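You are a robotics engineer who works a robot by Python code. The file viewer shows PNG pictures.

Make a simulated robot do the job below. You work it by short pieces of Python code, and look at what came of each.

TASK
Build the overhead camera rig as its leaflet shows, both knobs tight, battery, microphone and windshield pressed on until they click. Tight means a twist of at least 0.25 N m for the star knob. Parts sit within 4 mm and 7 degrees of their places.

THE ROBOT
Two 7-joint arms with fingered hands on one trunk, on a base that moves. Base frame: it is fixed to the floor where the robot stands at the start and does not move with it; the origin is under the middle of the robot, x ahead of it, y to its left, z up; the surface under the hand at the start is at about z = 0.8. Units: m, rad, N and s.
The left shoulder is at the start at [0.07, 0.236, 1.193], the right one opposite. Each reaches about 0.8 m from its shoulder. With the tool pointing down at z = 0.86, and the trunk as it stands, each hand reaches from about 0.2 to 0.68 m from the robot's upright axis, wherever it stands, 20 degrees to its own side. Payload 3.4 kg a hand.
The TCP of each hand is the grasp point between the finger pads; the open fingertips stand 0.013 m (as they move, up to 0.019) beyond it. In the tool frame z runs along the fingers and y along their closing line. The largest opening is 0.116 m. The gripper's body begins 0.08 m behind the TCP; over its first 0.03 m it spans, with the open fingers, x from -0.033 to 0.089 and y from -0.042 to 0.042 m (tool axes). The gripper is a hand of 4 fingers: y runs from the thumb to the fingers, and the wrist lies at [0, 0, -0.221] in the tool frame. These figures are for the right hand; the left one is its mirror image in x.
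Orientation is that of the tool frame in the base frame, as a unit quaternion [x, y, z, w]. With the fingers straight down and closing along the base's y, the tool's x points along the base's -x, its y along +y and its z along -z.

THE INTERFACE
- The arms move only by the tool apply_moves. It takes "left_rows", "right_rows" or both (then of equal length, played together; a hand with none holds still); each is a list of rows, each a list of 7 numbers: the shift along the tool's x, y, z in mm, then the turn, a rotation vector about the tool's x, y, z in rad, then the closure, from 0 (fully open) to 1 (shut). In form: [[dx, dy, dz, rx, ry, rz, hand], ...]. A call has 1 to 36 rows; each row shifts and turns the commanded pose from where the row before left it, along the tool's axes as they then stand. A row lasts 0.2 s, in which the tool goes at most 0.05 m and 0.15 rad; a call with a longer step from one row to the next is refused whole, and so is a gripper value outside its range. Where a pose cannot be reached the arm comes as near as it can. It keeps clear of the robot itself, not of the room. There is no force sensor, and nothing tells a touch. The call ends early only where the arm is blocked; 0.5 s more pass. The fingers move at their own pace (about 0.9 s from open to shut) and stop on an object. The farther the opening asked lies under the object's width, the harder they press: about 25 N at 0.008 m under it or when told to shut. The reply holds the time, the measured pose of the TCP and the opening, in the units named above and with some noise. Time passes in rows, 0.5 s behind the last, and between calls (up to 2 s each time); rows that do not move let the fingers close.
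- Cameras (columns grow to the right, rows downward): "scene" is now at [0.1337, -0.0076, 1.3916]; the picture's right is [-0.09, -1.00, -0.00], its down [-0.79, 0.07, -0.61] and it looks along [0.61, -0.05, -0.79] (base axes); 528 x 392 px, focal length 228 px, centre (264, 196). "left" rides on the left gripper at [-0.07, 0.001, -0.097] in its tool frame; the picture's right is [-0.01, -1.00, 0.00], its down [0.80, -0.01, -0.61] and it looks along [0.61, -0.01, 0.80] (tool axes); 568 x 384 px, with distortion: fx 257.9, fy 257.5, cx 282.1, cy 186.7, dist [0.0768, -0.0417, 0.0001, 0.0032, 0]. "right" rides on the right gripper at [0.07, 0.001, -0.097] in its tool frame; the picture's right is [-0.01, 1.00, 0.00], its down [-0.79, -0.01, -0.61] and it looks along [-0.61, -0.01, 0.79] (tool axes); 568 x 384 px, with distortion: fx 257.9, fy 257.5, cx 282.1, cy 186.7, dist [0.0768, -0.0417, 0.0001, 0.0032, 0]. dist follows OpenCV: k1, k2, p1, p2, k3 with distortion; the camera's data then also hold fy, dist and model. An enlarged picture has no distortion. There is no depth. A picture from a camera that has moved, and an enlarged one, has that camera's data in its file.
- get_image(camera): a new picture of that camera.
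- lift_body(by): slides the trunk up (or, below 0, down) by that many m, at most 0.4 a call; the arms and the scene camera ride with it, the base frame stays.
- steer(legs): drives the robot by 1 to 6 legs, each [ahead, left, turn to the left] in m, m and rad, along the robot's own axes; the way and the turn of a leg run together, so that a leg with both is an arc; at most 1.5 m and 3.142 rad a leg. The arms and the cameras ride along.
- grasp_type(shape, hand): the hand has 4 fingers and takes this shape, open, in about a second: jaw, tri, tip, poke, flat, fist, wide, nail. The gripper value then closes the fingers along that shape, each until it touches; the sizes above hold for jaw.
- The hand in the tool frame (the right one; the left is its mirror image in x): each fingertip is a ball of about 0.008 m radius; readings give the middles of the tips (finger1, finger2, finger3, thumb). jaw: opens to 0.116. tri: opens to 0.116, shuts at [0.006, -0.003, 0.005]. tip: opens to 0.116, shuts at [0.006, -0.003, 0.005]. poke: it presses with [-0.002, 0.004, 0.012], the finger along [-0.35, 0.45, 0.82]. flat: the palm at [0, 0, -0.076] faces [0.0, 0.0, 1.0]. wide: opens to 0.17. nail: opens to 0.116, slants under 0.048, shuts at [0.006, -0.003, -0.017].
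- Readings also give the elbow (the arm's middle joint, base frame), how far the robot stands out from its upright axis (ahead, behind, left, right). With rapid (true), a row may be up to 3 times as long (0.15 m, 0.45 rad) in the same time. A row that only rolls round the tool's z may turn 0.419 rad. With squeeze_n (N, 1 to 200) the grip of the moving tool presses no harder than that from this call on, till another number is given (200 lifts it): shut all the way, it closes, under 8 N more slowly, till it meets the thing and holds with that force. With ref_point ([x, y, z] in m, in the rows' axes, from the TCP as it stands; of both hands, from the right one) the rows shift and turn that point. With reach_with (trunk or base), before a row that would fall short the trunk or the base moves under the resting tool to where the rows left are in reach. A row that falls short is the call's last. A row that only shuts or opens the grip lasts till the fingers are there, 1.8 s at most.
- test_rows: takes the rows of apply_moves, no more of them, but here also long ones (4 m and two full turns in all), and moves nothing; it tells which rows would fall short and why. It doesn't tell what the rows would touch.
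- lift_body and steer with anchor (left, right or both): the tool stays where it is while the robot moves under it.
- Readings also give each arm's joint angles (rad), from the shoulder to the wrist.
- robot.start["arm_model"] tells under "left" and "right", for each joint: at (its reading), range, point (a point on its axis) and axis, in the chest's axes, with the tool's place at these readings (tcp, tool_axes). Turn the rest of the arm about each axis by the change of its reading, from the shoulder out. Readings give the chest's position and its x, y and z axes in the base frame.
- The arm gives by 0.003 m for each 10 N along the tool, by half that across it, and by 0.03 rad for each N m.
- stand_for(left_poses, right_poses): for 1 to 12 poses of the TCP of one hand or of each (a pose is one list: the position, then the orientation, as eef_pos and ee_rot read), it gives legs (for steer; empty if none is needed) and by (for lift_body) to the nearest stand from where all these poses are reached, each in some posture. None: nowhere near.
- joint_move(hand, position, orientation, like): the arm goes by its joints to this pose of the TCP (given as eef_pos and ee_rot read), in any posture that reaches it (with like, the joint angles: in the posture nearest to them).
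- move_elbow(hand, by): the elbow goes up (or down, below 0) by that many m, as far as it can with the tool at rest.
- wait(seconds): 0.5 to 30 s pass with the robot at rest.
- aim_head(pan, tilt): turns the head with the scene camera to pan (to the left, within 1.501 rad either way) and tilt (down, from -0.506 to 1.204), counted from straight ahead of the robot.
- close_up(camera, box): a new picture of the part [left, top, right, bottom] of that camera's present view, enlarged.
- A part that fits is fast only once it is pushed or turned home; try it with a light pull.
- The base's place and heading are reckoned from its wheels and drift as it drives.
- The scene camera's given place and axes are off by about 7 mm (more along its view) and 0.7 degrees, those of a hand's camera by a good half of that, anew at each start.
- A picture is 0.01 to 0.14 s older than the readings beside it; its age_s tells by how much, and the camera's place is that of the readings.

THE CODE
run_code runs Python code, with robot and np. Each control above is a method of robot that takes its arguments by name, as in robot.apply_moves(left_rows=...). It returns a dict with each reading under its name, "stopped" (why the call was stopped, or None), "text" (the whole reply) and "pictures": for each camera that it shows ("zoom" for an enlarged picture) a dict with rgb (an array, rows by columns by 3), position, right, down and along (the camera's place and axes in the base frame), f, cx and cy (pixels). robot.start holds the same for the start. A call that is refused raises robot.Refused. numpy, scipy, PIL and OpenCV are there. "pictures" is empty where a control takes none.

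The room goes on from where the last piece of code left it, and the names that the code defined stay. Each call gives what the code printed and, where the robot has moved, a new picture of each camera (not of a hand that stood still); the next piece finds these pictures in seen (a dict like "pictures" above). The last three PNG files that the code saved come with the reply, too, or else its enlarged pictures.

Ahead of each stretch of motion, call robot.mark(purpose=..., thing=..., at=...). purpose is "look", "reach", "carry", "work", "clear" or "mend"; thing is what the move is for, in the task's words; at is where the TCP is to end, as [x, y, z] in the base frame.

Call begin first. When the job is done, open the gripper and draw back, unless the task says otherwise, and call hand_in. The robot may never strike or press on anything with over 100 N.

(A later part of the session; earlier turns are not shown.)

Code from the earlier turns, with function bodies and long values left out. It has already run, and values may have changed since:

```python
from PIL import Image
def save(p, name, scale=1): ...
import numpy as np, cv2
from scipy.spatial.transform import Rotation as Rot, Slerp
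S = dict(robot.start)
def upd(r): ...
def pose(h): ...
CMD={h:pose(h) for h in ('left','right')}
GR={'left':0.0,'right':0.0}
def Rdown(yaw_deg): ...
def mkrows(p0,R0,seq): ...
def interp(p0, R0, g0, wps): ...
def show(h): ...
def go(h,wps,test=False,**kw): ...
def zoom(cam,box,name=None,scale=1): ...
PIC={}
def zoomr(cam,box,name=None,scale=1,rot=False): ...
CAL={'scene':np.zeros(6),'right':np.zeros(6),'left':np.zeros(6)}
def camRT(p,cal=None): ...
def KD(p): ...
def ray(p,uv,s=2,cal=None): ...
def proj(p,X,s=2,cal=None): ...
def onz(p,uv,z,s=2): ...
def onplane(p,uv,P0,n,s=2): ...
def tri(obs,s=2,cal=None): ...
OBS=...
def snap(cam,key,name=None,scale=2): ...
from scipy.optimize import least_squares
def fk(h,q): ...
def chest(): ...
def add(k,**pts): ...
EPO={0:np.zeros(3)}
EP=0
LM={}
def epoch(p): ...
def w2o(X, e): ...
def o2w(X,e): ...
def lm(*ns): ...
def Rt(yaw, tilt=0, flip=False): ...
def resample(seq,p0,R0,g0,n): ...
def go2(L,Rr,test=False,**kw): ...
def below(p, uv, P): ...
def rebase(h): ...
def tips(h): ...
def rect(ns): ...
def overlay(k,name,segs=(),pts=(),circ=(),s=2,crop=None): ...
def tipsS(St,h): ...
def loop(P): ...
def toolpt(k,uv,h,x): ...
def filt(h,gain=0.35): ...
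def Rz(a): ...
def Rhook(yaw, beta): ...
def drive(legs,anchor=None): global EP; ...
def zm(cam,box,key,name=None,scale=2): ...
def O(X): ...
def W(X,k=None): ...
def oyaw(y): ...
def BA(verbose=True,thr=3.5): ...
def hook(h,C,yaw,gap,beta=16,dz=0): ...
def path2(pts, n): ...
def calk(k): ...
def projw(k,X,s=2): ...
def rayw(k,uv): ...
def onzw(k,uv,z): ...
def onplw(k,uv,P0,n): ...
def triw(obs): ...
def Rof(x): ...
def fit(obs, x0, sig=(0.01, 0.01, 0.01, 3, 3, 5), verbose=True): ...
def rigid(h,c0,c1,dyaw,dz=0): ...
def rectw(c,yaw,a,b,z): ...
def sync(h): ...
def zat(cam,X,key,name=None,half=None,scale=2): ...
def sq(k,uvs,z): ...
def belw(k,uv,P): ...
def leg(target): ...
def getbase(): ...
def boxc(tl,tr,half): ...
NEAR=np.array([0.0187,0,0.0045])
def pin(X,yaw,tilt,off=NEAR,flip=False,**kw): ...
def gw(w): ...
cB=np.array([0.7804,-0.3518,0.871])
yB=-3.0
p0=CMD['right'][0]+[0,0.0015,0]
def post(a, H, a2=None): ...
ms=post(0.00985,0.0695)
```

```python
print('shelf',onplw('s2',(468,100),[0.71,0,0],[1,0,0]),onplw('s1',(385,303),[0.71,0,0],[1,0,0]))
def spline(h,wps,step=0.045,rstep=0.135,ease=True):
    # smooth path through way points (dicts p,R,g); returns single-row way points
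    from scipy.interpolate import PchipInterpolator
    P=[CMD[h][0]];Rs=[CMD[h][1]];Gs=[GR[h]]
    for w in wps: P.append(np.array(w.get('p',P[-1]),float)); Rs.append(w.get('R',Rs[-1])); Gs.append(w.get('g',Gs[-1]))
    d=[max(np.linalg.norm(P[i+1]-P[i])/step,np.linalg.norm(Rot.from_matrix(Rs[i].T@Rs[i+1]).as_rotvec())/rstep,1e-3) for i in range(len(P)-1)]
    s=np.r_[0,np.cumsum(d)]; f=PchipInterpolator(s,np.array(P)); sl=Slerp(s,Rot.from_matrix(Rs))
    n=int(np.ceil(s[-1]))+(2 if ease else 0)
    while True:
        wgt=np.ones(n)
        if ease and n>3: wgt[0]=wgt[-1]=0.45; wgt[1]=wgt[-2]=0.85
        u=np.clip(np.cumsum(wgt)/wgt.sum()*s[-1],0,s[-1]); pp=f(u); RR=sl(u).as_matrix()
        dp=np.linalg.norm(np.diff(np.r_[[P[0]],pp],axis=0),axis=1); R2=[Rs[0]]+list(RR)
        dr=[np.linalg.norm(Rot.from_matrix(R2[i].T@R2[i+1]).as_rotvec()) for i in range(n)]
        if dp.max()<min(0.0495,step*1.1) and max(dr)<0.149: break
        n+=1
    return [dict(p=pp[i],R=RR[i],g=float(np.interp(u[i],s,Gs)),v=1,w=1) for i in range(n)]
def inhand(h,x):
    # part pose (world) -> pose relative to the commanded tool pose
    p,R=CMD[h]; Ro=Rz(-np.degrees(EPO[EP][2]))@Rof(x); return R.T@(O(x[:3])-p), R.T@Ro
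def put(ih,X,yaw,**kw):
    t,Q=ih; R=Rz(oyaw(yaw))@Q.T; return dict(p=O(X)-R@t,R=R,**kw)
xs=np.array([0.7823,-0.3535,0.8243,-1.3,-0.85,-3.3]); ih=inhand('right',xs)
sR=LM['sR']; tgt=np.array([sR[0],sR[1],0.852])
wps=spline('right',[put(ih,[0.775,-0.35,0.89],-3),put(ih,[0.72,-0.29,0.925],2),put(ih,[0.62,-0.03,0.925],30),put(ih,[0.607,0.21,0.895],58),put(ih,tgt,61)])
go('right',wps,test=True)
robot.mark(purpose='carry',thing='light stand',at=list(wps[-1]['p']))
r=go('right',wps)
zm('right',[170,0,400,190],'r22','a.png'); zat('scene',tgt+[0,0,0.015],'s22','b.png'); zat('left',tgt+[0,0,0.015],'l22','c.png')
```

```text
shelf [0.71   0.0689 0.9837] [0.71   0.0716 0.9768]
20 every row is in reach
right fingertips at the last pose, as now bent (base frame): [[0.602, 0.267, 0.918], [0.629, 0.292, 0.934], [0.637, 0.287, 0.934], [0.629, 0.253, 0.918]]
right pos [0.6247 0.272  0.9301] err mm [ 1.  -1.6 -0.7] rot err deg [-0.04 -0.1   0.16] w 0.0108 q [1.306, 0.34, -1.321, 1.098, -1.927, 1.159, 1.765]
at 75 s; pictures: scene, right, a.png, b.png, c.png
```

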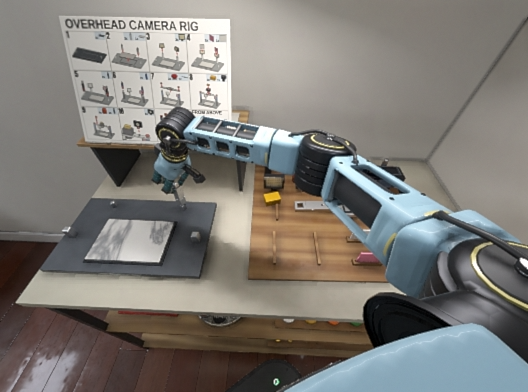

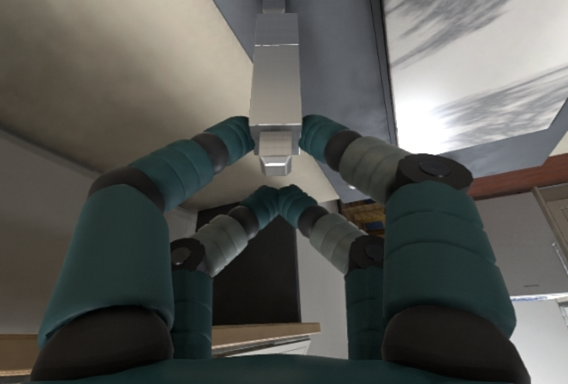

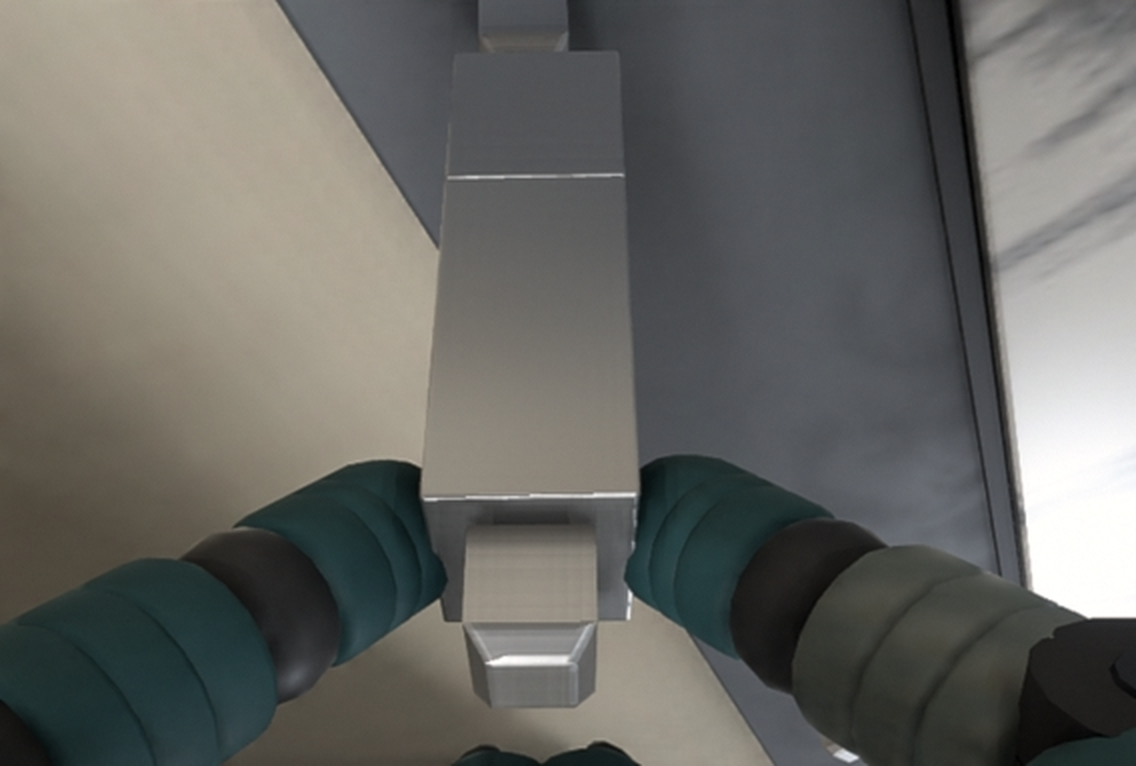

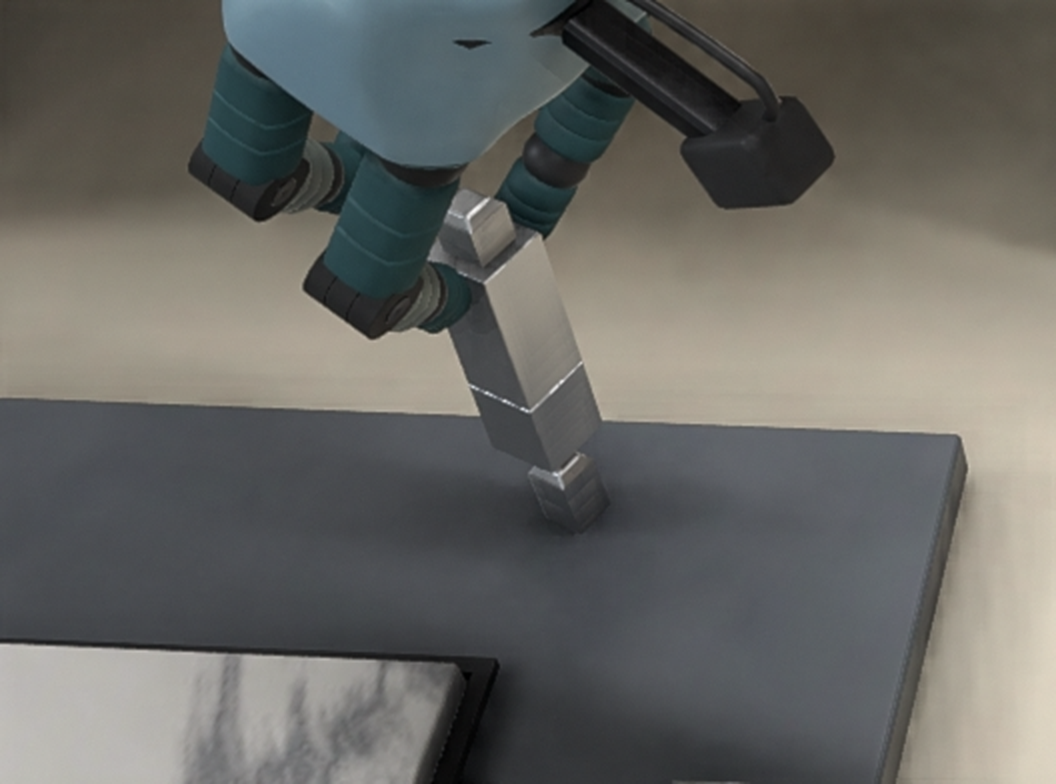

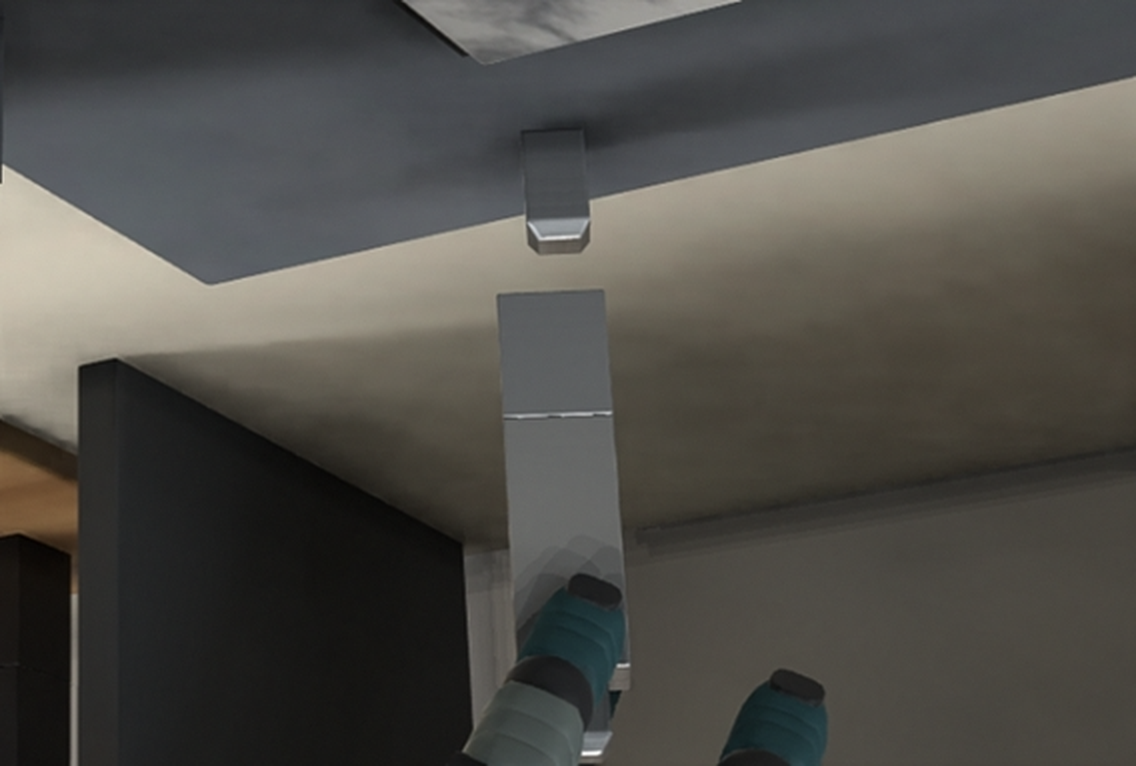

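```python
def peg(a,hs,at,H):
    d=post(a,hs); d={k.replace('T','S',1) if k[0]=='T' else k:v for k,v in d.items()}
    d.update({k:v for k,v in post(at,H).items() if k[0]=='T'}); d['top']=(0,0,H); return d
mp=peg(0.00595,0.019,0.00385,0.0232)
def ob(model,**pics):
    out=[]
    for k,dd in pics.items():
        for n,uv in dd.items():
            if '_' in n: a,b=n.split('_')[:2]; out.append((k,uv,model[a],model[b]))
            else: out.append((k,uv,model[n]))
    return out
add('s22',fBR=(498,659),pBR=(960,435)); add('l22',pBR=(210,286),sR=(559,246)); BA(False)
xp=fit(ob(mp,r22=dict(SFL=(568,34),SFR=(480,36)),s22=dict(BFL=(577,533),BFR=(609,503),SFL=(563,487),SKL=(529,474),SFR=(595,460)),l22=dict(BFL=(522,131),BKL=(583,129),SFL=(526,220),SKL=(589,218),top=(559,246))),[*LM['sR'][:2],0.8158,0,0,61],sig=(.003,.003,.003,.1,.1,.5))
xs=fit(ob(ms,r22=dict(TFL=(638,493),TFR=(421,498),BFL=(618,51),BFR=(454,54),TKL=(628,619),TKR=(446,621)),s22=dict(BFL=(555,470),BFR=(602,423),BKL=(494,450),TFL=(485,281),TFR=(543,235)),l22=dict(BFL=(497,294),BKL=(604,289),TKL=(630,663))),[*tgt,0,0,61])
print((xs[:3]-xp[:3])*1000)
```

```text
pos [0.6189 0.2645 0.8169] tilt x,y, yaw [-0.04  0.04 61.9 ] sd [0.2 0.1 0.2] [0.1  0.1  0.46]
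  res [('r22', [7.0, -17.0]), ('r22', [5.0, -15.0]), ('s22', [5.0, -2.0]), ('s22', [1.0, -3.0]), ('s22', [1.0, -0.0]), ('s22', [-1.0, -3.0]), ('s22', [-2.0, -4.0]), ('l22', [6.0, 1.0]), ('l22', [8.0, -1.0]), ('l22', [9.0, 4.0]), ('l22', [9.0, 2.0]), ('l22', [9.0, 8.0])]
pos [0.6167 0.2634 0.8522] tilt x,y, yaw [ 1.25  1.81 64.01] sd [0.2 0.2 0.2] [0.19 0.2  0.54]
  res [('r22', [-0.0, -9.0]), ('r22', [-2.0, -7.0]), ('r22', [3.0, -13.0]), ('r22', [4.0, -7.0]), ('r22', [8.0, -7.0]), ('r22', [4.0, -4.0]), ('s22', [-1.0, -1.0]), ('s22', [0.0, -6.0]), ('s22', [-2.0, -6.0]), ('s22', [2.0, -4.0]), ('s22', [-3.0, -9.0]), ('l22', [8.0, 4.0]), ('l22', [8.0, 3.0]), ('l22', [10.0, 4.0])]
[-2.1672 -1.1359 35.2397]
at 75 s; pictures: none, as the robot has not moved
```

```python
def fit2(ref,obs,x0,sig=(.01,.01,.01,3,3,5),verbose=True,cs=(.0011,.0022)):
    # ref: observations of fixed world points; obs: of the part. Each picture group gets its own small pose correction.
    x0=np.array(x0,float); sig=np.array(sig,float); gs=sorted({PIC[o[0]]['grp'] for o in ref+obs}); gsig=np.array([cs[0]]*3+[cs[1]]*3)
    def res(z,det=False):
        x=x0+z[:6]*sig; R=Rof(x); out=[]
        for isref,L in ((1,ref),(0,obs)):
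            for o in L:
                k,uv=o[0],np.array(o[1],float); p=PIC[k]; P=np.array(o[2:],float)
                if not isref: P=P@R.T+x[:3]
                gi=6+6*gs.index(p['grp']); q=proj(p,w2o(P,EPO[epoch(p)]),2,{p['cam']:CAL[p['cam']]+z[gi:gi+6]*gsig})
                dist=np.linalg.norm(P[0]-p['position']); s=np.hypot(1.3,0.00018*2*p['f']/dist)
                if len(P)==1: r=q[0]-uv
                else: t=(q[1]-q[0])/np.linalg.norm(q[1]-q[0]); d=uv-q[0]; r=np.array([t[0]*d[1]-t[1]*d[0]])
                out.append(r if det else r/s)
        return out if det else np.concatenate(out+[z])
    sol=least_squares(res,np.zeros(6+6*len(gs))); x=x0+sol.x[:6]*sig; sd=np.sqrt(np.diag(np.linalg.inv(sol.jac.T@sol.jac)))[:6]*sig
    if verbose:
        print('pos',x[:3],'tilt x,y, yaw',x[3:].round(2),'sd',(sd[:3]*1000).round(1),sd[3:].round(2))
        rr=res(sol.x,True); print('  rms',np.concatenate(rr).std().round(1),'big',[(o[0],o[1],r.round(0).tolist()) for o,r in zip(ref+obs,rr) if np.abs(r).max()>3.5])
    return x
def placed(model,x): R=Rof(np.array(x,float)); return {k:tuple(R@np.array(v)+np.array(x[:3])) for k,v in model.items()}
def lmob(**pics): return [(k,uv,tuple(LM[n])) for k,dd in pics.items() for n,uv in dd.items()]
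XsR=np.array([0.6170,0.2642,0.8158,0,0,61.0]); PR=placed(mp,XsR)
ref=ob(PR,r22=dict(SFL=(568,34),SFR=(480,36)),s22=dict(BFL=(577,533),BFR=(609,503),SFL=(563,487),SKL=(529,474),SFR=(595,460)),l22=dict(BFL=(522,131),BKL=(583,129),SFL=(526,220),SKL=(589,218),top=(559,246)))
ref+=[('r22',(275,0),tuple(LM['pBR']),tuple(LM['pBL'])),('r22',(770,760),tuple(LM['pBR']),tuple(LM['pBL'])),('r22',(908,0),tuple(LM['fBR']),tuple(LM['fBL'])),('r22',(995,570),tuple(LM['fBR']),tuple(LM['fBL']))]
o2=ob(ms,r22=dict(TFL=(638,493),TFR=(421,498),BFL=(618,51),BFR=(454,54),TKL=(628,619),TKR=(446,621)),s22=dict(BFL=(555,470),BFR=(602,423),BKL=(494,450),TFL=(485,281),TFR=(543,235)),l22=dict(BFL=(497,294),BKL=(604,289),TKL=(630,663)))
xs=fit2(ref,o2,[*tgt,0,0,61]); print((xs[:3]-XsR[:3])*1000)
```

```text
pos [0.6145 0.2626 0.851 ] tilt x,y, yaw [ 1.04  1.57 62.1 ] sd [0.2 0.2 0.2] [0.16 0.18 0.4 ]
  rms 1.8 big [('s22', (577, 533), [4.0, 1.0]), ('l22', (559, 246), [1.0, 5.0]), ('r22', (275, 0), [-4.0]), ('r22', (995, 570), [4.0]), ('s22', (494, 450), [-1.0, -4.0])]
[-2.5416 -1.6202 35.2044]
at 75 s; pictures: none, as the robot has not moved
```

```python
ih=inhand('right',xs); T=XsR[:3]
r=go('right',[put(ih,T+[0,0,0.0275],61,n=2),put(ih,T+[0,0,0.012],61,n=4)]); print(S['right_fingertips'])
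zat('left',T+[0,0,0.04],'l23','c.png'); zm('right',[170,0,400,190],'r23','a.png')
```

```text
right pos [0.6252 0.2748 0.9072] err mm [ 0.9 -1.7 -0.3] rot err deg [-0.02 -0.07  0.1 ] w 0.0108 q [1.279, 0.314, -1.354, 1.073, -1.983, 1.119, 1.803]
[[0.0191, 0.0141, 0.004], [-0.0192, 0.0047, 0.0035], [-0.0185, -0.0056, 0.0039], [0.0181, -0.0164, 0.0046]]
at 77 s; pictures: scene, right, c.png, a.png
```

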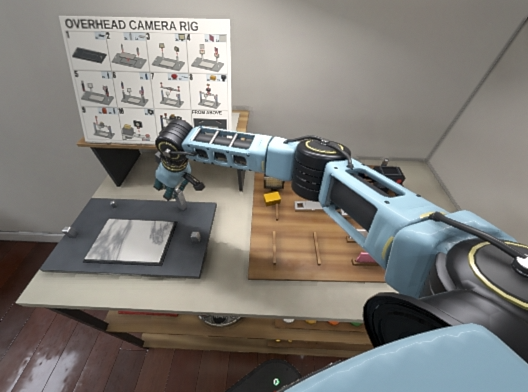

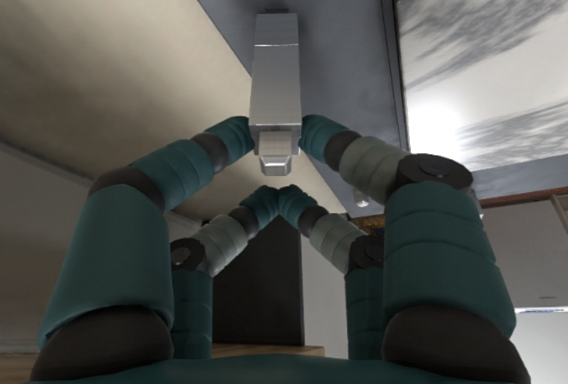

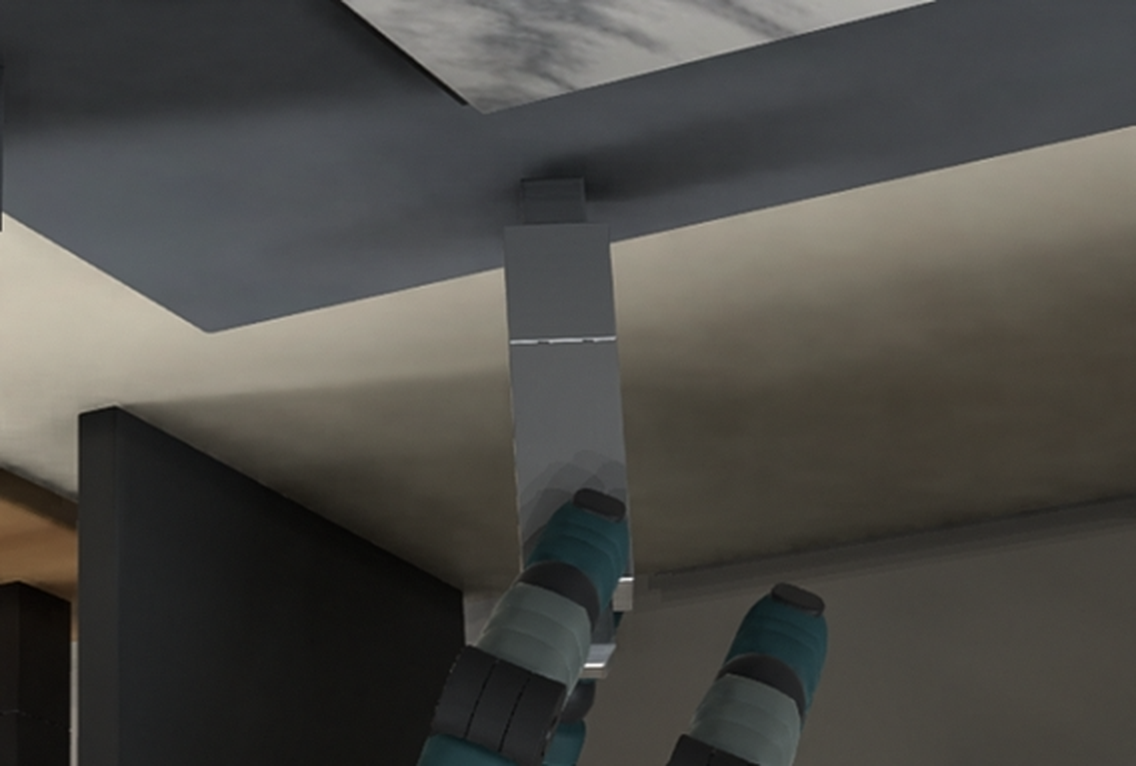

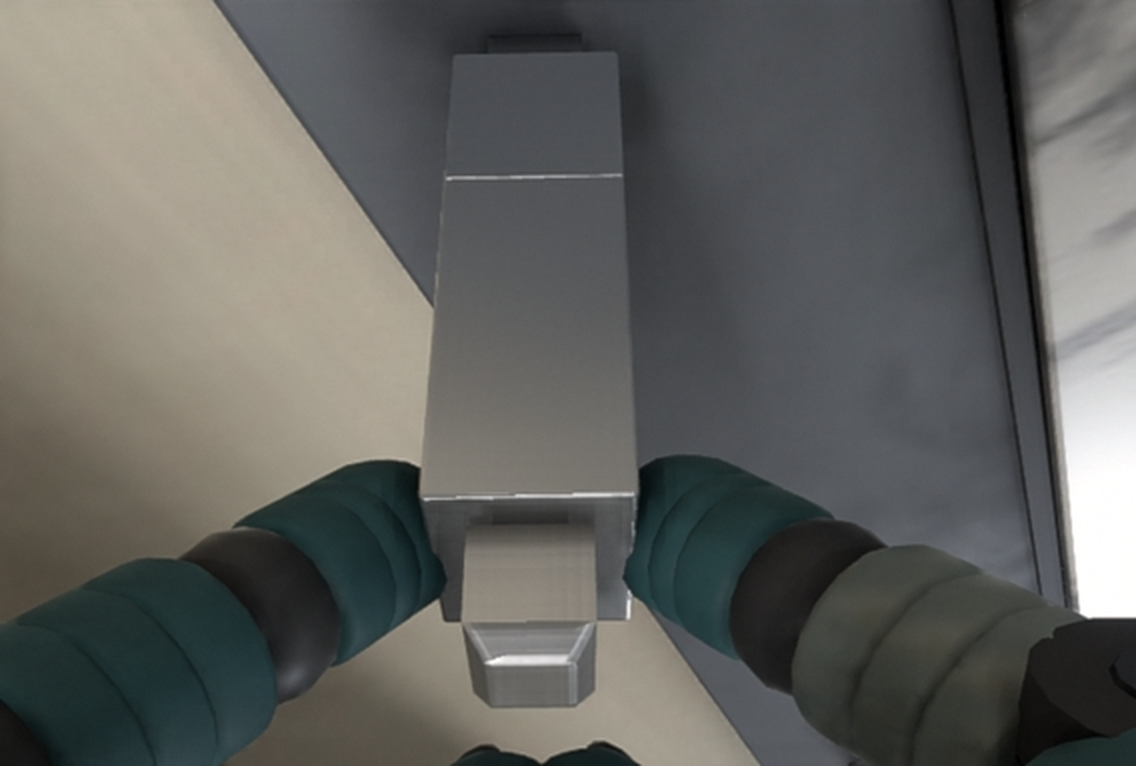

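```python
r=go('right',[put(ih,T+[0,0,-0.0012],61,n=3),dict(g=gw(0.034),gnow=True)])
zat('left',T+[0,0,0.04],'l24','c.png')
cA=np.array([0.784,-0.2923,0.867]); yA=-2.6
robot.mark(purpose='reach',thing='light stand',at=list(pin(cA,yA,24)['p']))
p0,R0=CMD['right']
wps=spline('right',[dict(p=p0+[0,0,0.04]),pin([0.60,0.17,0.955],50,24),pin([0.63,-0.05,0.96],25,24),pin([0.74,-0.27,0.945],0,24,g=gw(0.032)),pin(cA+[-0.004,0,0.035],yA,24)])
r=go('right',wps); filt('right',0.4)
zm('right',[150,0,420,210],'r25','a.png')
```

```text
right pos [0.6238 0.2765 0.8927] err mm [-0.5 -0.  -1.6] rot err deg [ 0.1  -0.    0.02] w 0.0346 q [1.262, 0.302, -1.361, 1.049, -1.99, 1.094, 1.796]
right pos [ 0.795  -0.2978  0.913 ] err mm [ 1.  -0.6 -0.7] rot err deg [-0.11 -0.26 -0.03] w 0.0332 q [1.121, 1.326, -1.258, 1.087, -1.763, 1.012, 1.948]
at 84 s; pictures: scene, right, c.png, a.png
```

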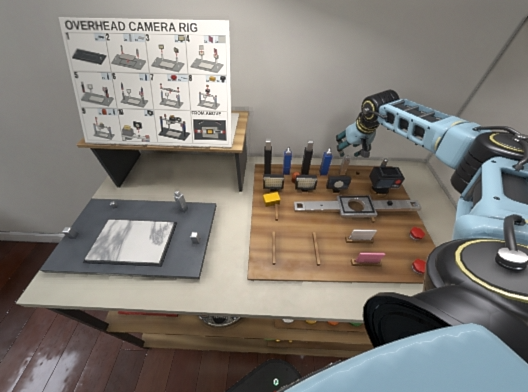

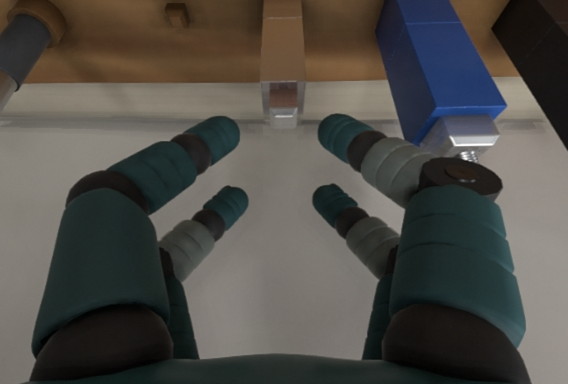

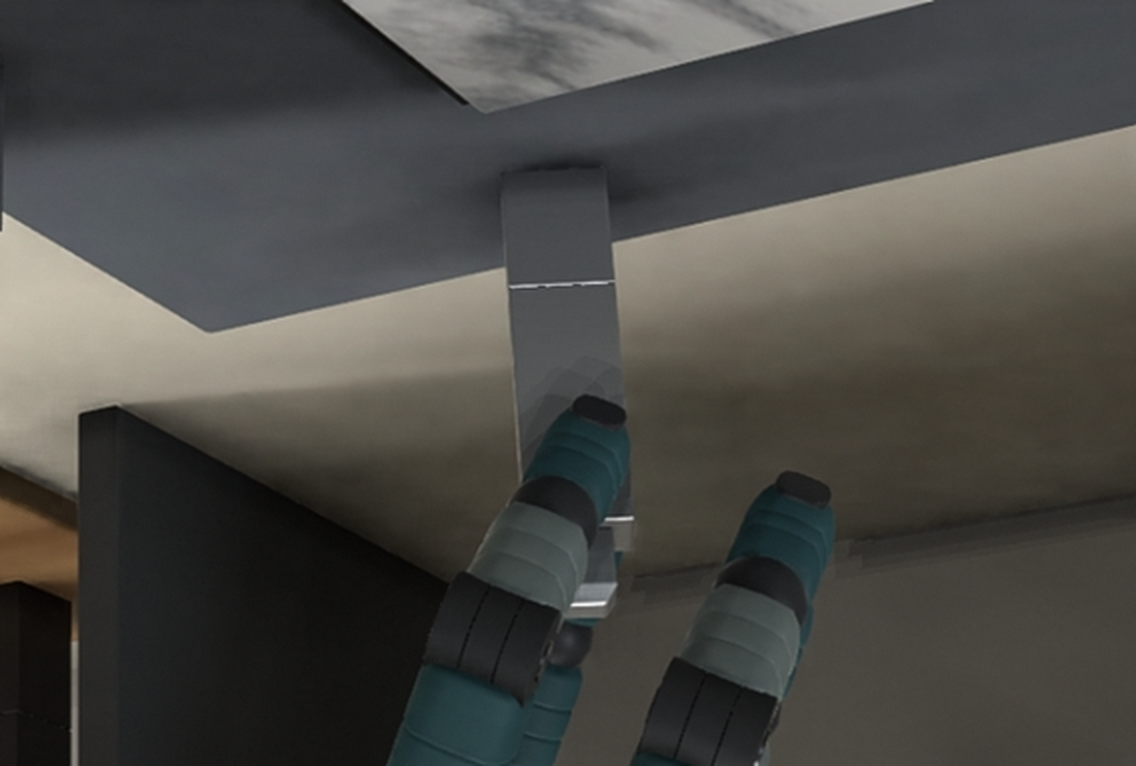

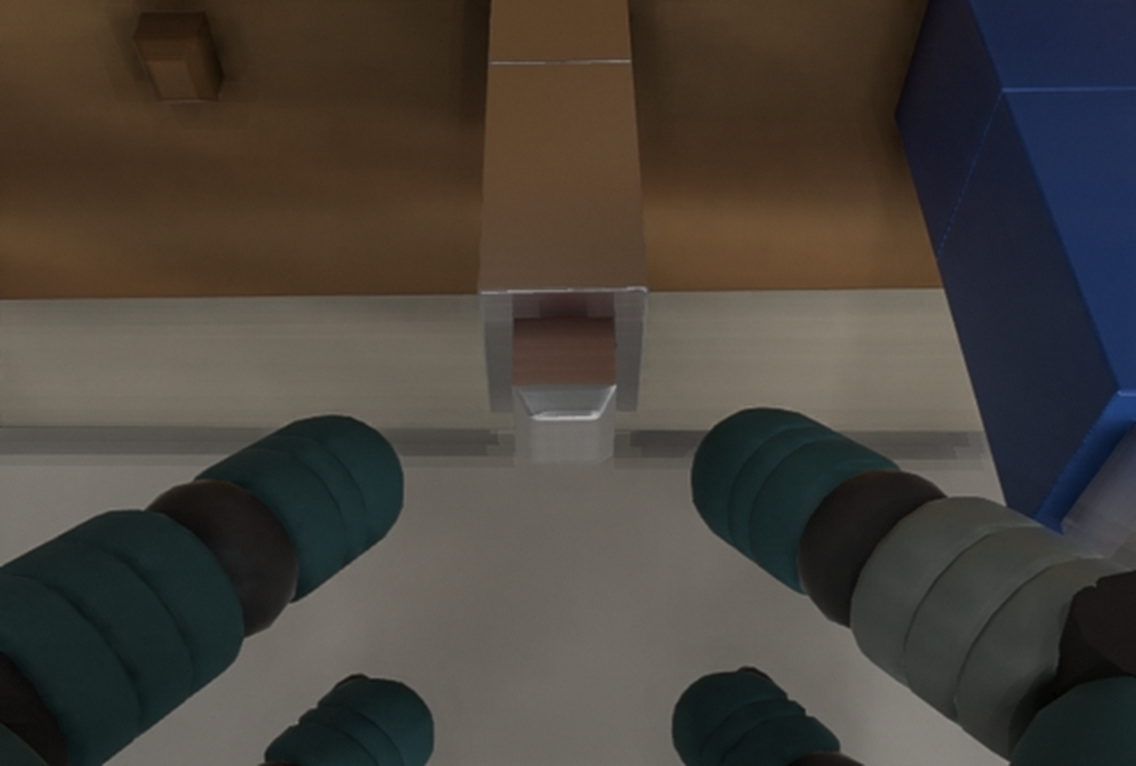

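```python
NEAR=np.array([0.0170,-0.0012,0.0045])
r=go('right',[pin(cA,yA,24,n=3),dict(g=1.0,gnow=True),dict(n=4)],squeeze_n=14); print(S['right_fingertips'])
zm('right',[170,0,400,190],'r26')
robot.mark(purpose='carry',thing='light stand',at=[0.634,0.488,0.88])
r=go('right',[pin(cA+[0,0,0.025],yA,24,n=3)]); print(S['right_fingertips'])
zm('right',[170,0,400,190],'r27')
def side(keys,name,crop=None,scale=1):
    ims=[Image.fromarray(PIC[k]['rgb']) for k in keys]; ims=[i.resize((i.width*scale,i.height*scale),Image.LANCZOS) for i in ims]
    if crop: ims=[i.crop(crop) for i in ims]
    o=Image.new('RGB',(sum(i.width for i in ims),max(i.height for i in ims))); x=0
    for i in ims: o.paste(i,(x,0)); x+=i.width
    o.save(name)
side(['r26','r27'],'a.png',crop=(300,0,800,766),scale=2)
```

```text
right pos [ 0.7978 -0.2993  0.8789] err mm [-0.2 -2.1  0.2] rot err deg [-0.1   0.1  -0.03] w 0.0103 q [1.065, 1.271, -1.271, 1.007, -1.742, 0.937, 1.925]
[[0.0194, 0.0178, 0.0044], [-0.0188, 0.0043, 0.0041], [-0.0189, -0.0061, 0.0041], [0.018, -0.0144, 0.004]]
right pos [ 0.7978 -0.2981  0.9038] err mm [-0.2 -0.9  0.1] rot err deg [-0.19 -0.01 -0.17] w 0.0098 q [1.105, 1.299, -1.251, 1.045, -1.759, 0.998, 1.929]
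[[0.0192, 0.0162, 0.0042], [-0.0188, 0.0043, 0.0041], [-0.0189, -0.0061, 0.0041], [0.018, -0.0144, 0.004]]
at 89 s; pictures: scene, right, a.png
```

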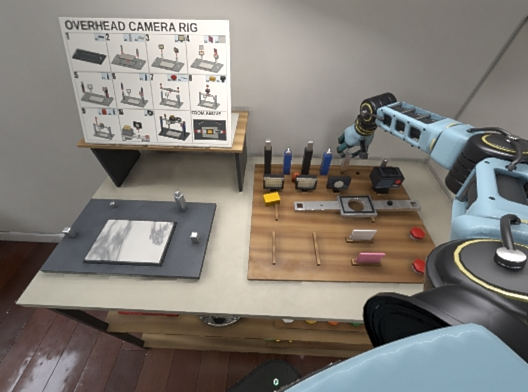

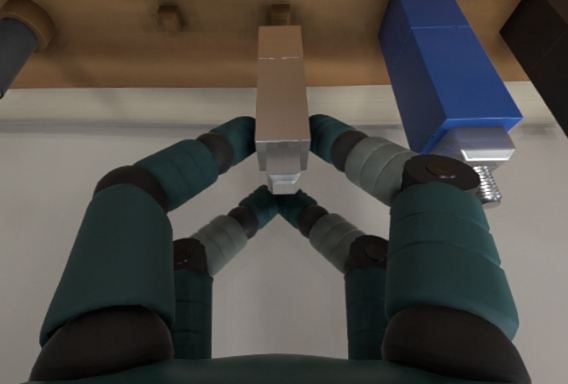

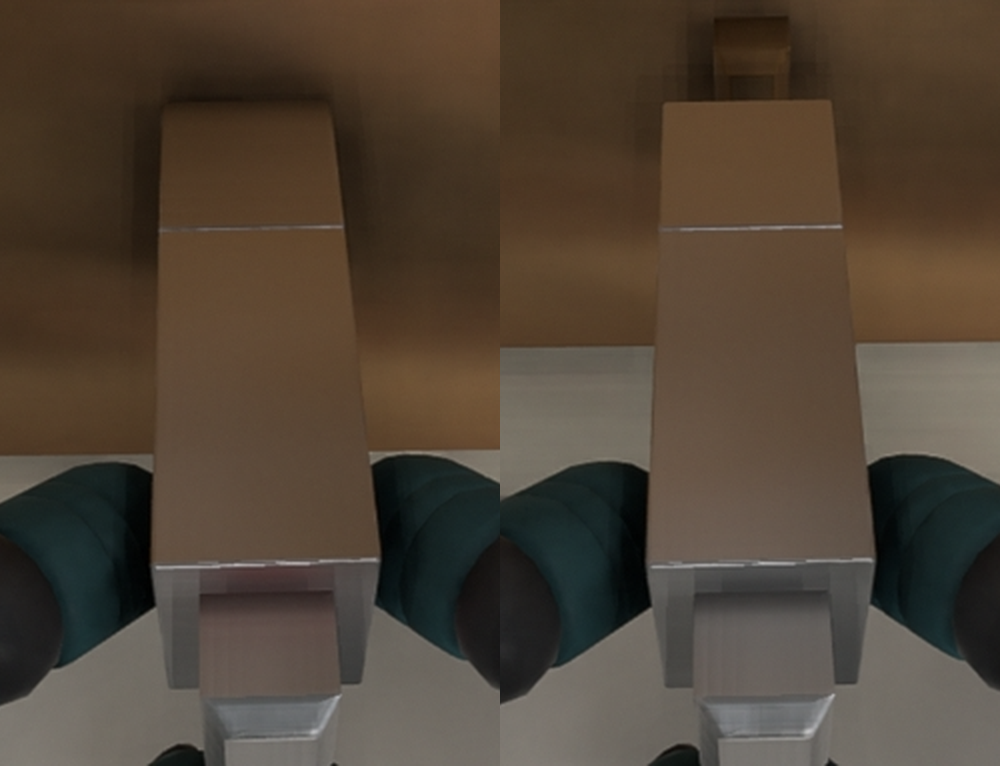

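```python
print('cabinet top',onplane(PIC['l1'],(510,640),[-0.225,0,0],[1,0,0]), S['left_elbow'])
xs=np.array([0.784,-0.2923,0.8085+0.025,0,0,yA]); ih=inhand('right',xs)
wr=spline('right',[put(ih,[0.778,-0.292,0.895],yA),put(ih,[0.72,-0.24,0.93],3),put(ih,[0.61,0.0,0.93],14)])
pl,Rl=CMD['left']
wl=spline('left',[dict(p=pl+Rz(30)@np.array([0.09,-0.05,0]),R=Rz(-5)@Rl)])
r=go2(wl,wr)
BASE=getbase(); lg=leg([0.04,0.26,35]); print(lg)
def drive(legs,anchor=None):
    global EP
    kw={'anchor':anchor} if anchor else {}
    r=upd(robot.steer(legs=legs,**kw)); print(S['robot x, y, heading'],S['stands out'])
    for h in ('left','right'):
        rebase(h); CMD[h]=(CMD[h][0]+sync(h),CMD[h][1])
    EPO[max(EPO)+1]=EPO[EP].copy(); EP=max(EPO); return r
r=drive([lg]); show('right'); show('left'); print(S['left_elbow'])
r=upd(robot.aim_head(pan=-0.55,tilt=0.8))
XsL=np.array([0.6338,0.4877,0.8158,0,0,21.0]); T=XsL[:3]
r=go('right',spline('right',[put(ih,[0.605,0.42,0.90],21),put(ih,T+[0,0,0.036],21)]))
zm('right',[170,0,400,190],'r28','a.png'); zat('scene',T+[0,0,0.05],'s28','b.png'); zat('left',T+[0,0,0.04],'l28','c.png')
```

```text
cabinet top [-0.225   0.459   0.8657] [-0.1697, 0.4807, 1.2061]
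left pos [0.3114 0.4576 0.9983] err mm [-1.2 -1.4 -0.3] rot err deg [-0.14 -0.13 -0.17] w 0.1175 q [1.299, 1.243, -1.241, 1.854, -1.351, 1.319, 0.853]
right pos [0.6244 0.0006 1.0018] err mm [-0.2  0.5  1.6] rot err deg [-0.04  0.04  0.17] w 0.0098 q [1.339, 1.168, -1.276, 1.99, -1.993, 1.484, 2.653]
[0.15766164698287072, 0.20828536533198003, 0.0868652381980153]
[0.0426, 0.2642, 0.61] [0.562, 0.263, 0.555, 0.545]
right pos [0.6429 0.3151 1.0006] err mm [-0.4  1.2 -1.3] rot err deg [0. 0. 0.] w 0.0098 q [1.339, 1.168, -1.276, 1.991, -1.993, 1.484, 2.655]
left pos [0.2927 0.7454 0.9985] err mm [-0.3  0.4  0. ] rot err deg [0. 0. 0.] w 0.1175 q [1.299, 1.241, -1.241, 1.852, -1.351, 1.319, 0.852]
[-0.0873, 0.7675, 1.1748]
right pos [0.6494 0.4897 0.9212] err mm [-0.2  0.2 -0.8] rot err deg [-0.06  0.18 -0.2 ] w 0.0098 q [1.286, 0.527, -1.372, 1.395, -2.196, 1.388, 2.695]
at 98 s; pictures: scene, right, left, a.png, b.png, c.png
```

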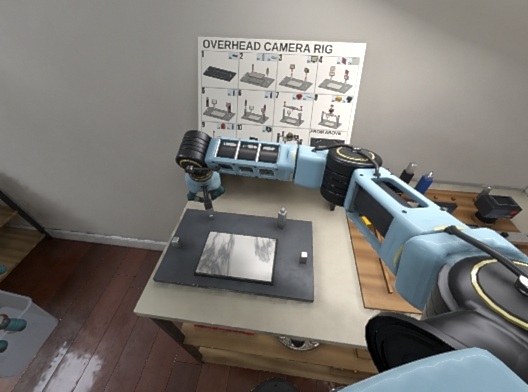

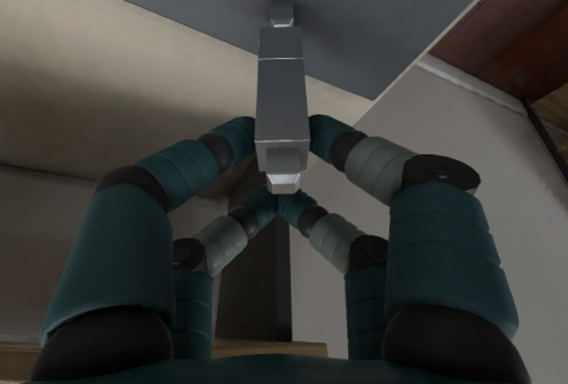

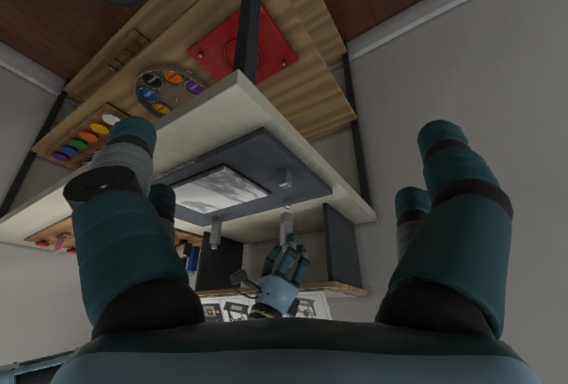

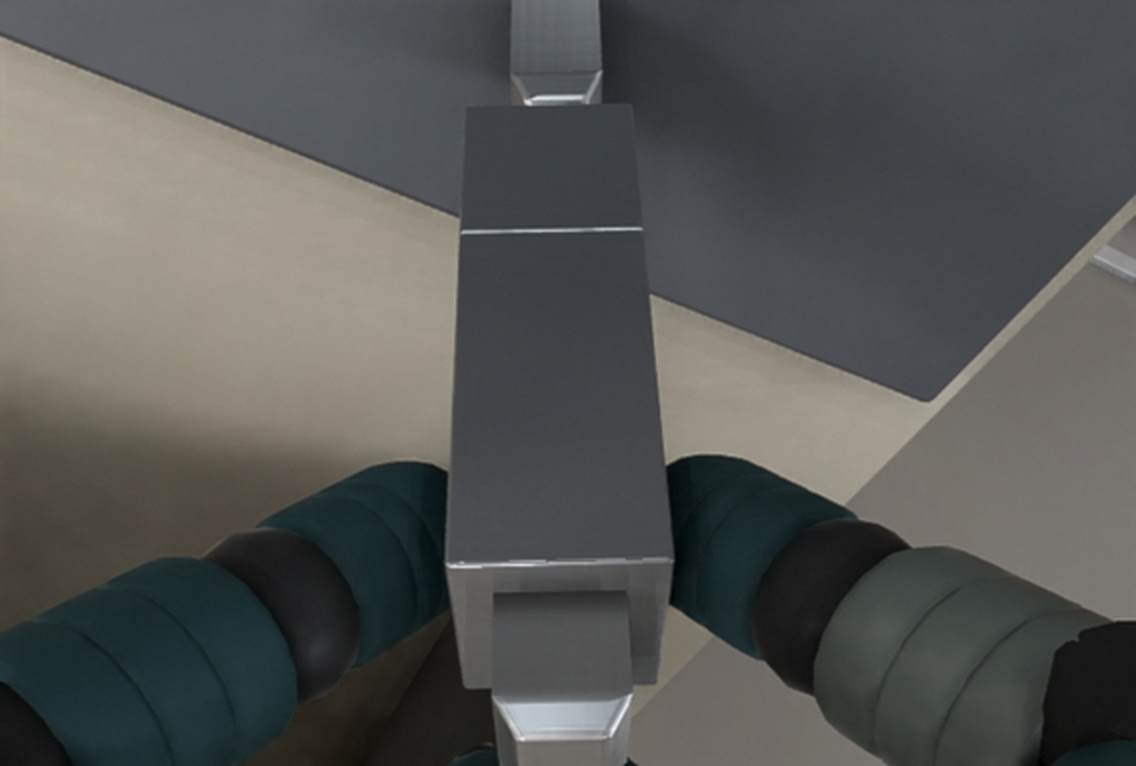

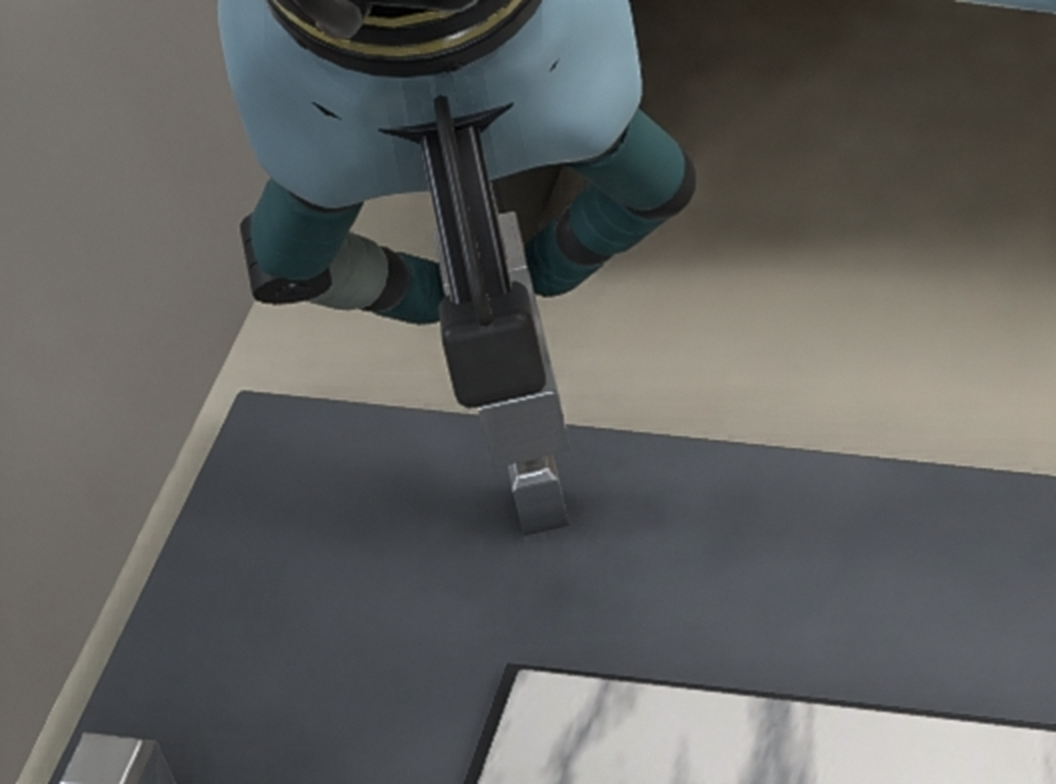

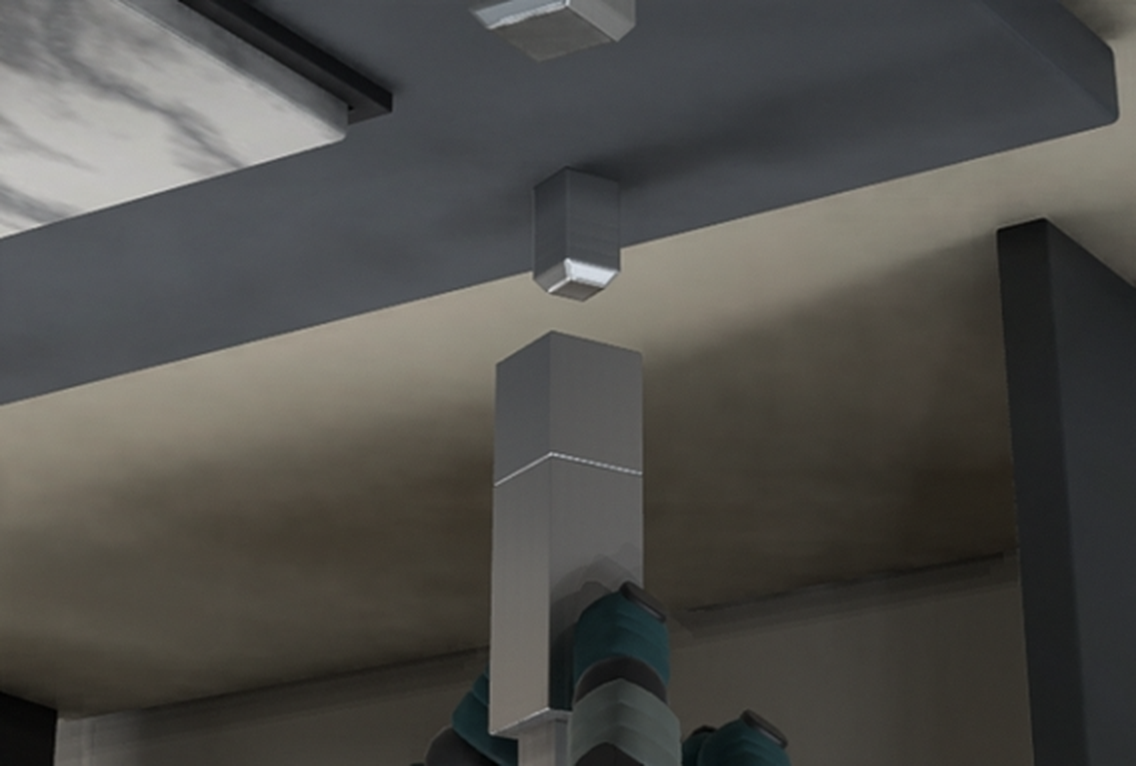

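```python
add('s28',pBL=(241,391),fBL=(508,665)); add('l28',fBL=(392,110),pBL=(1119,120),sL=(574,289),pegL=(553,33)); add('r28',pBL=(930,403)); BA()
zm('scene',[190,195,330,305],'s28b','b.png')
PL=placed(mp,XsL)
ref=ob(PL,r28=dict(SFL=(602,70),SFR=(510,73)),s28=dict(BFL=(523,534),BFR=(568,524),SFL=(513,488),SFR=(558,478)),l28=dict(BFL=(567,167),BKL=(620,182),BFR=(533,187),SFL=(567,259),SKL=(620,271),SFR=(532,276),top=(574,289)))
ref+=lmob(r28=dict(pBL=(930,403)))+[('r28',(0,35),tuple(LM['pBR']),tuple(LM['pBL']))]
o2=ob(ms,r28=dict(BFL=(632,104),BFR=(467,107),TFL=(673,559),TFR=(446,564),TKL=(657,683),TKR=(465,688)),s28=dict(BFL=(492,466),BFR=(566,449)),l28=dict(BFL=(552,331),BKL=(641,353),BFR=(498,364),TFL=(549,709),TFR=(490,733)))
xs=fit2(ref,o2,[*(T+[0,0,0.036]),0,0,21]); print((xs[:3]-T)*1000)
if np.linalg.norm((xs[:3]-T)[:2])<0.006:
    ih=inhand('right',xs)
    r=go('right',[put(ih,T+[0,0,0.0275],21,n=2),put(ih,T+[0,0,0.012],21,n=4)]); print(S['right_fingertips'])
    zat('left',T+[0,0,0.04],'l29'); zm('right',[170,0,400,190],'r29'); side(['l29','r29'],'a.png',crop=(350,0,800,766),scale=2)
```

```text
scene [ 2.1 -1.4  7.1] [0.26 0.64 0.11] sd [1.  1.1 0.9] [0.08 0.07 0.06]
right [-0.5  1.5  4.5] [ 0.1  -0.07  0.42] sd [0.7 0.9 0.9] [0.09 0.1  0.07]
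left [-1.2  1.9 -5.8] [-0.14 -0.14 -0.4 ] sd [0.5 0.8 0.9] [0.09 0.08 0.07]
epoch 3 [ 3.  -4.2] 0.46
rms 0.99 n 632
  big s18 mic [-5.5  4.3]
  big s18 stB [ 3.7 -0.7]
pos [0.633  0.4866 0.8517] tilt x,y, yaw [-0.1  -0.58 20.97] sd [0.2 0.2 0.2] [0.17 0.22 0.42]
  rms 1.4 big [('l28', (620, 182), [-1.0, -4.0]), ('l28', (574, 289), [2.0, 6.0])]
[-0.8382 -1.0708 35.9427]
right pos [0.6502 0.4915 0.8989] err mm [-0.9  1.1  1. ] rot err deg [-0.11 -0.05 -0.19] w 0.0098 q [1.272, 0.513, -1.414, 1.351, -2.194, 1.328, 2.7]
[[0.0192, 0.0162, 0.0042], [-0.0188, 0.0043, 0.0041], [-0.0189, -0.0061, 0.0041], [0.018, -0.0144, 0.004]]
at 100 s; pictures: scene, right, b.png, a.png
```

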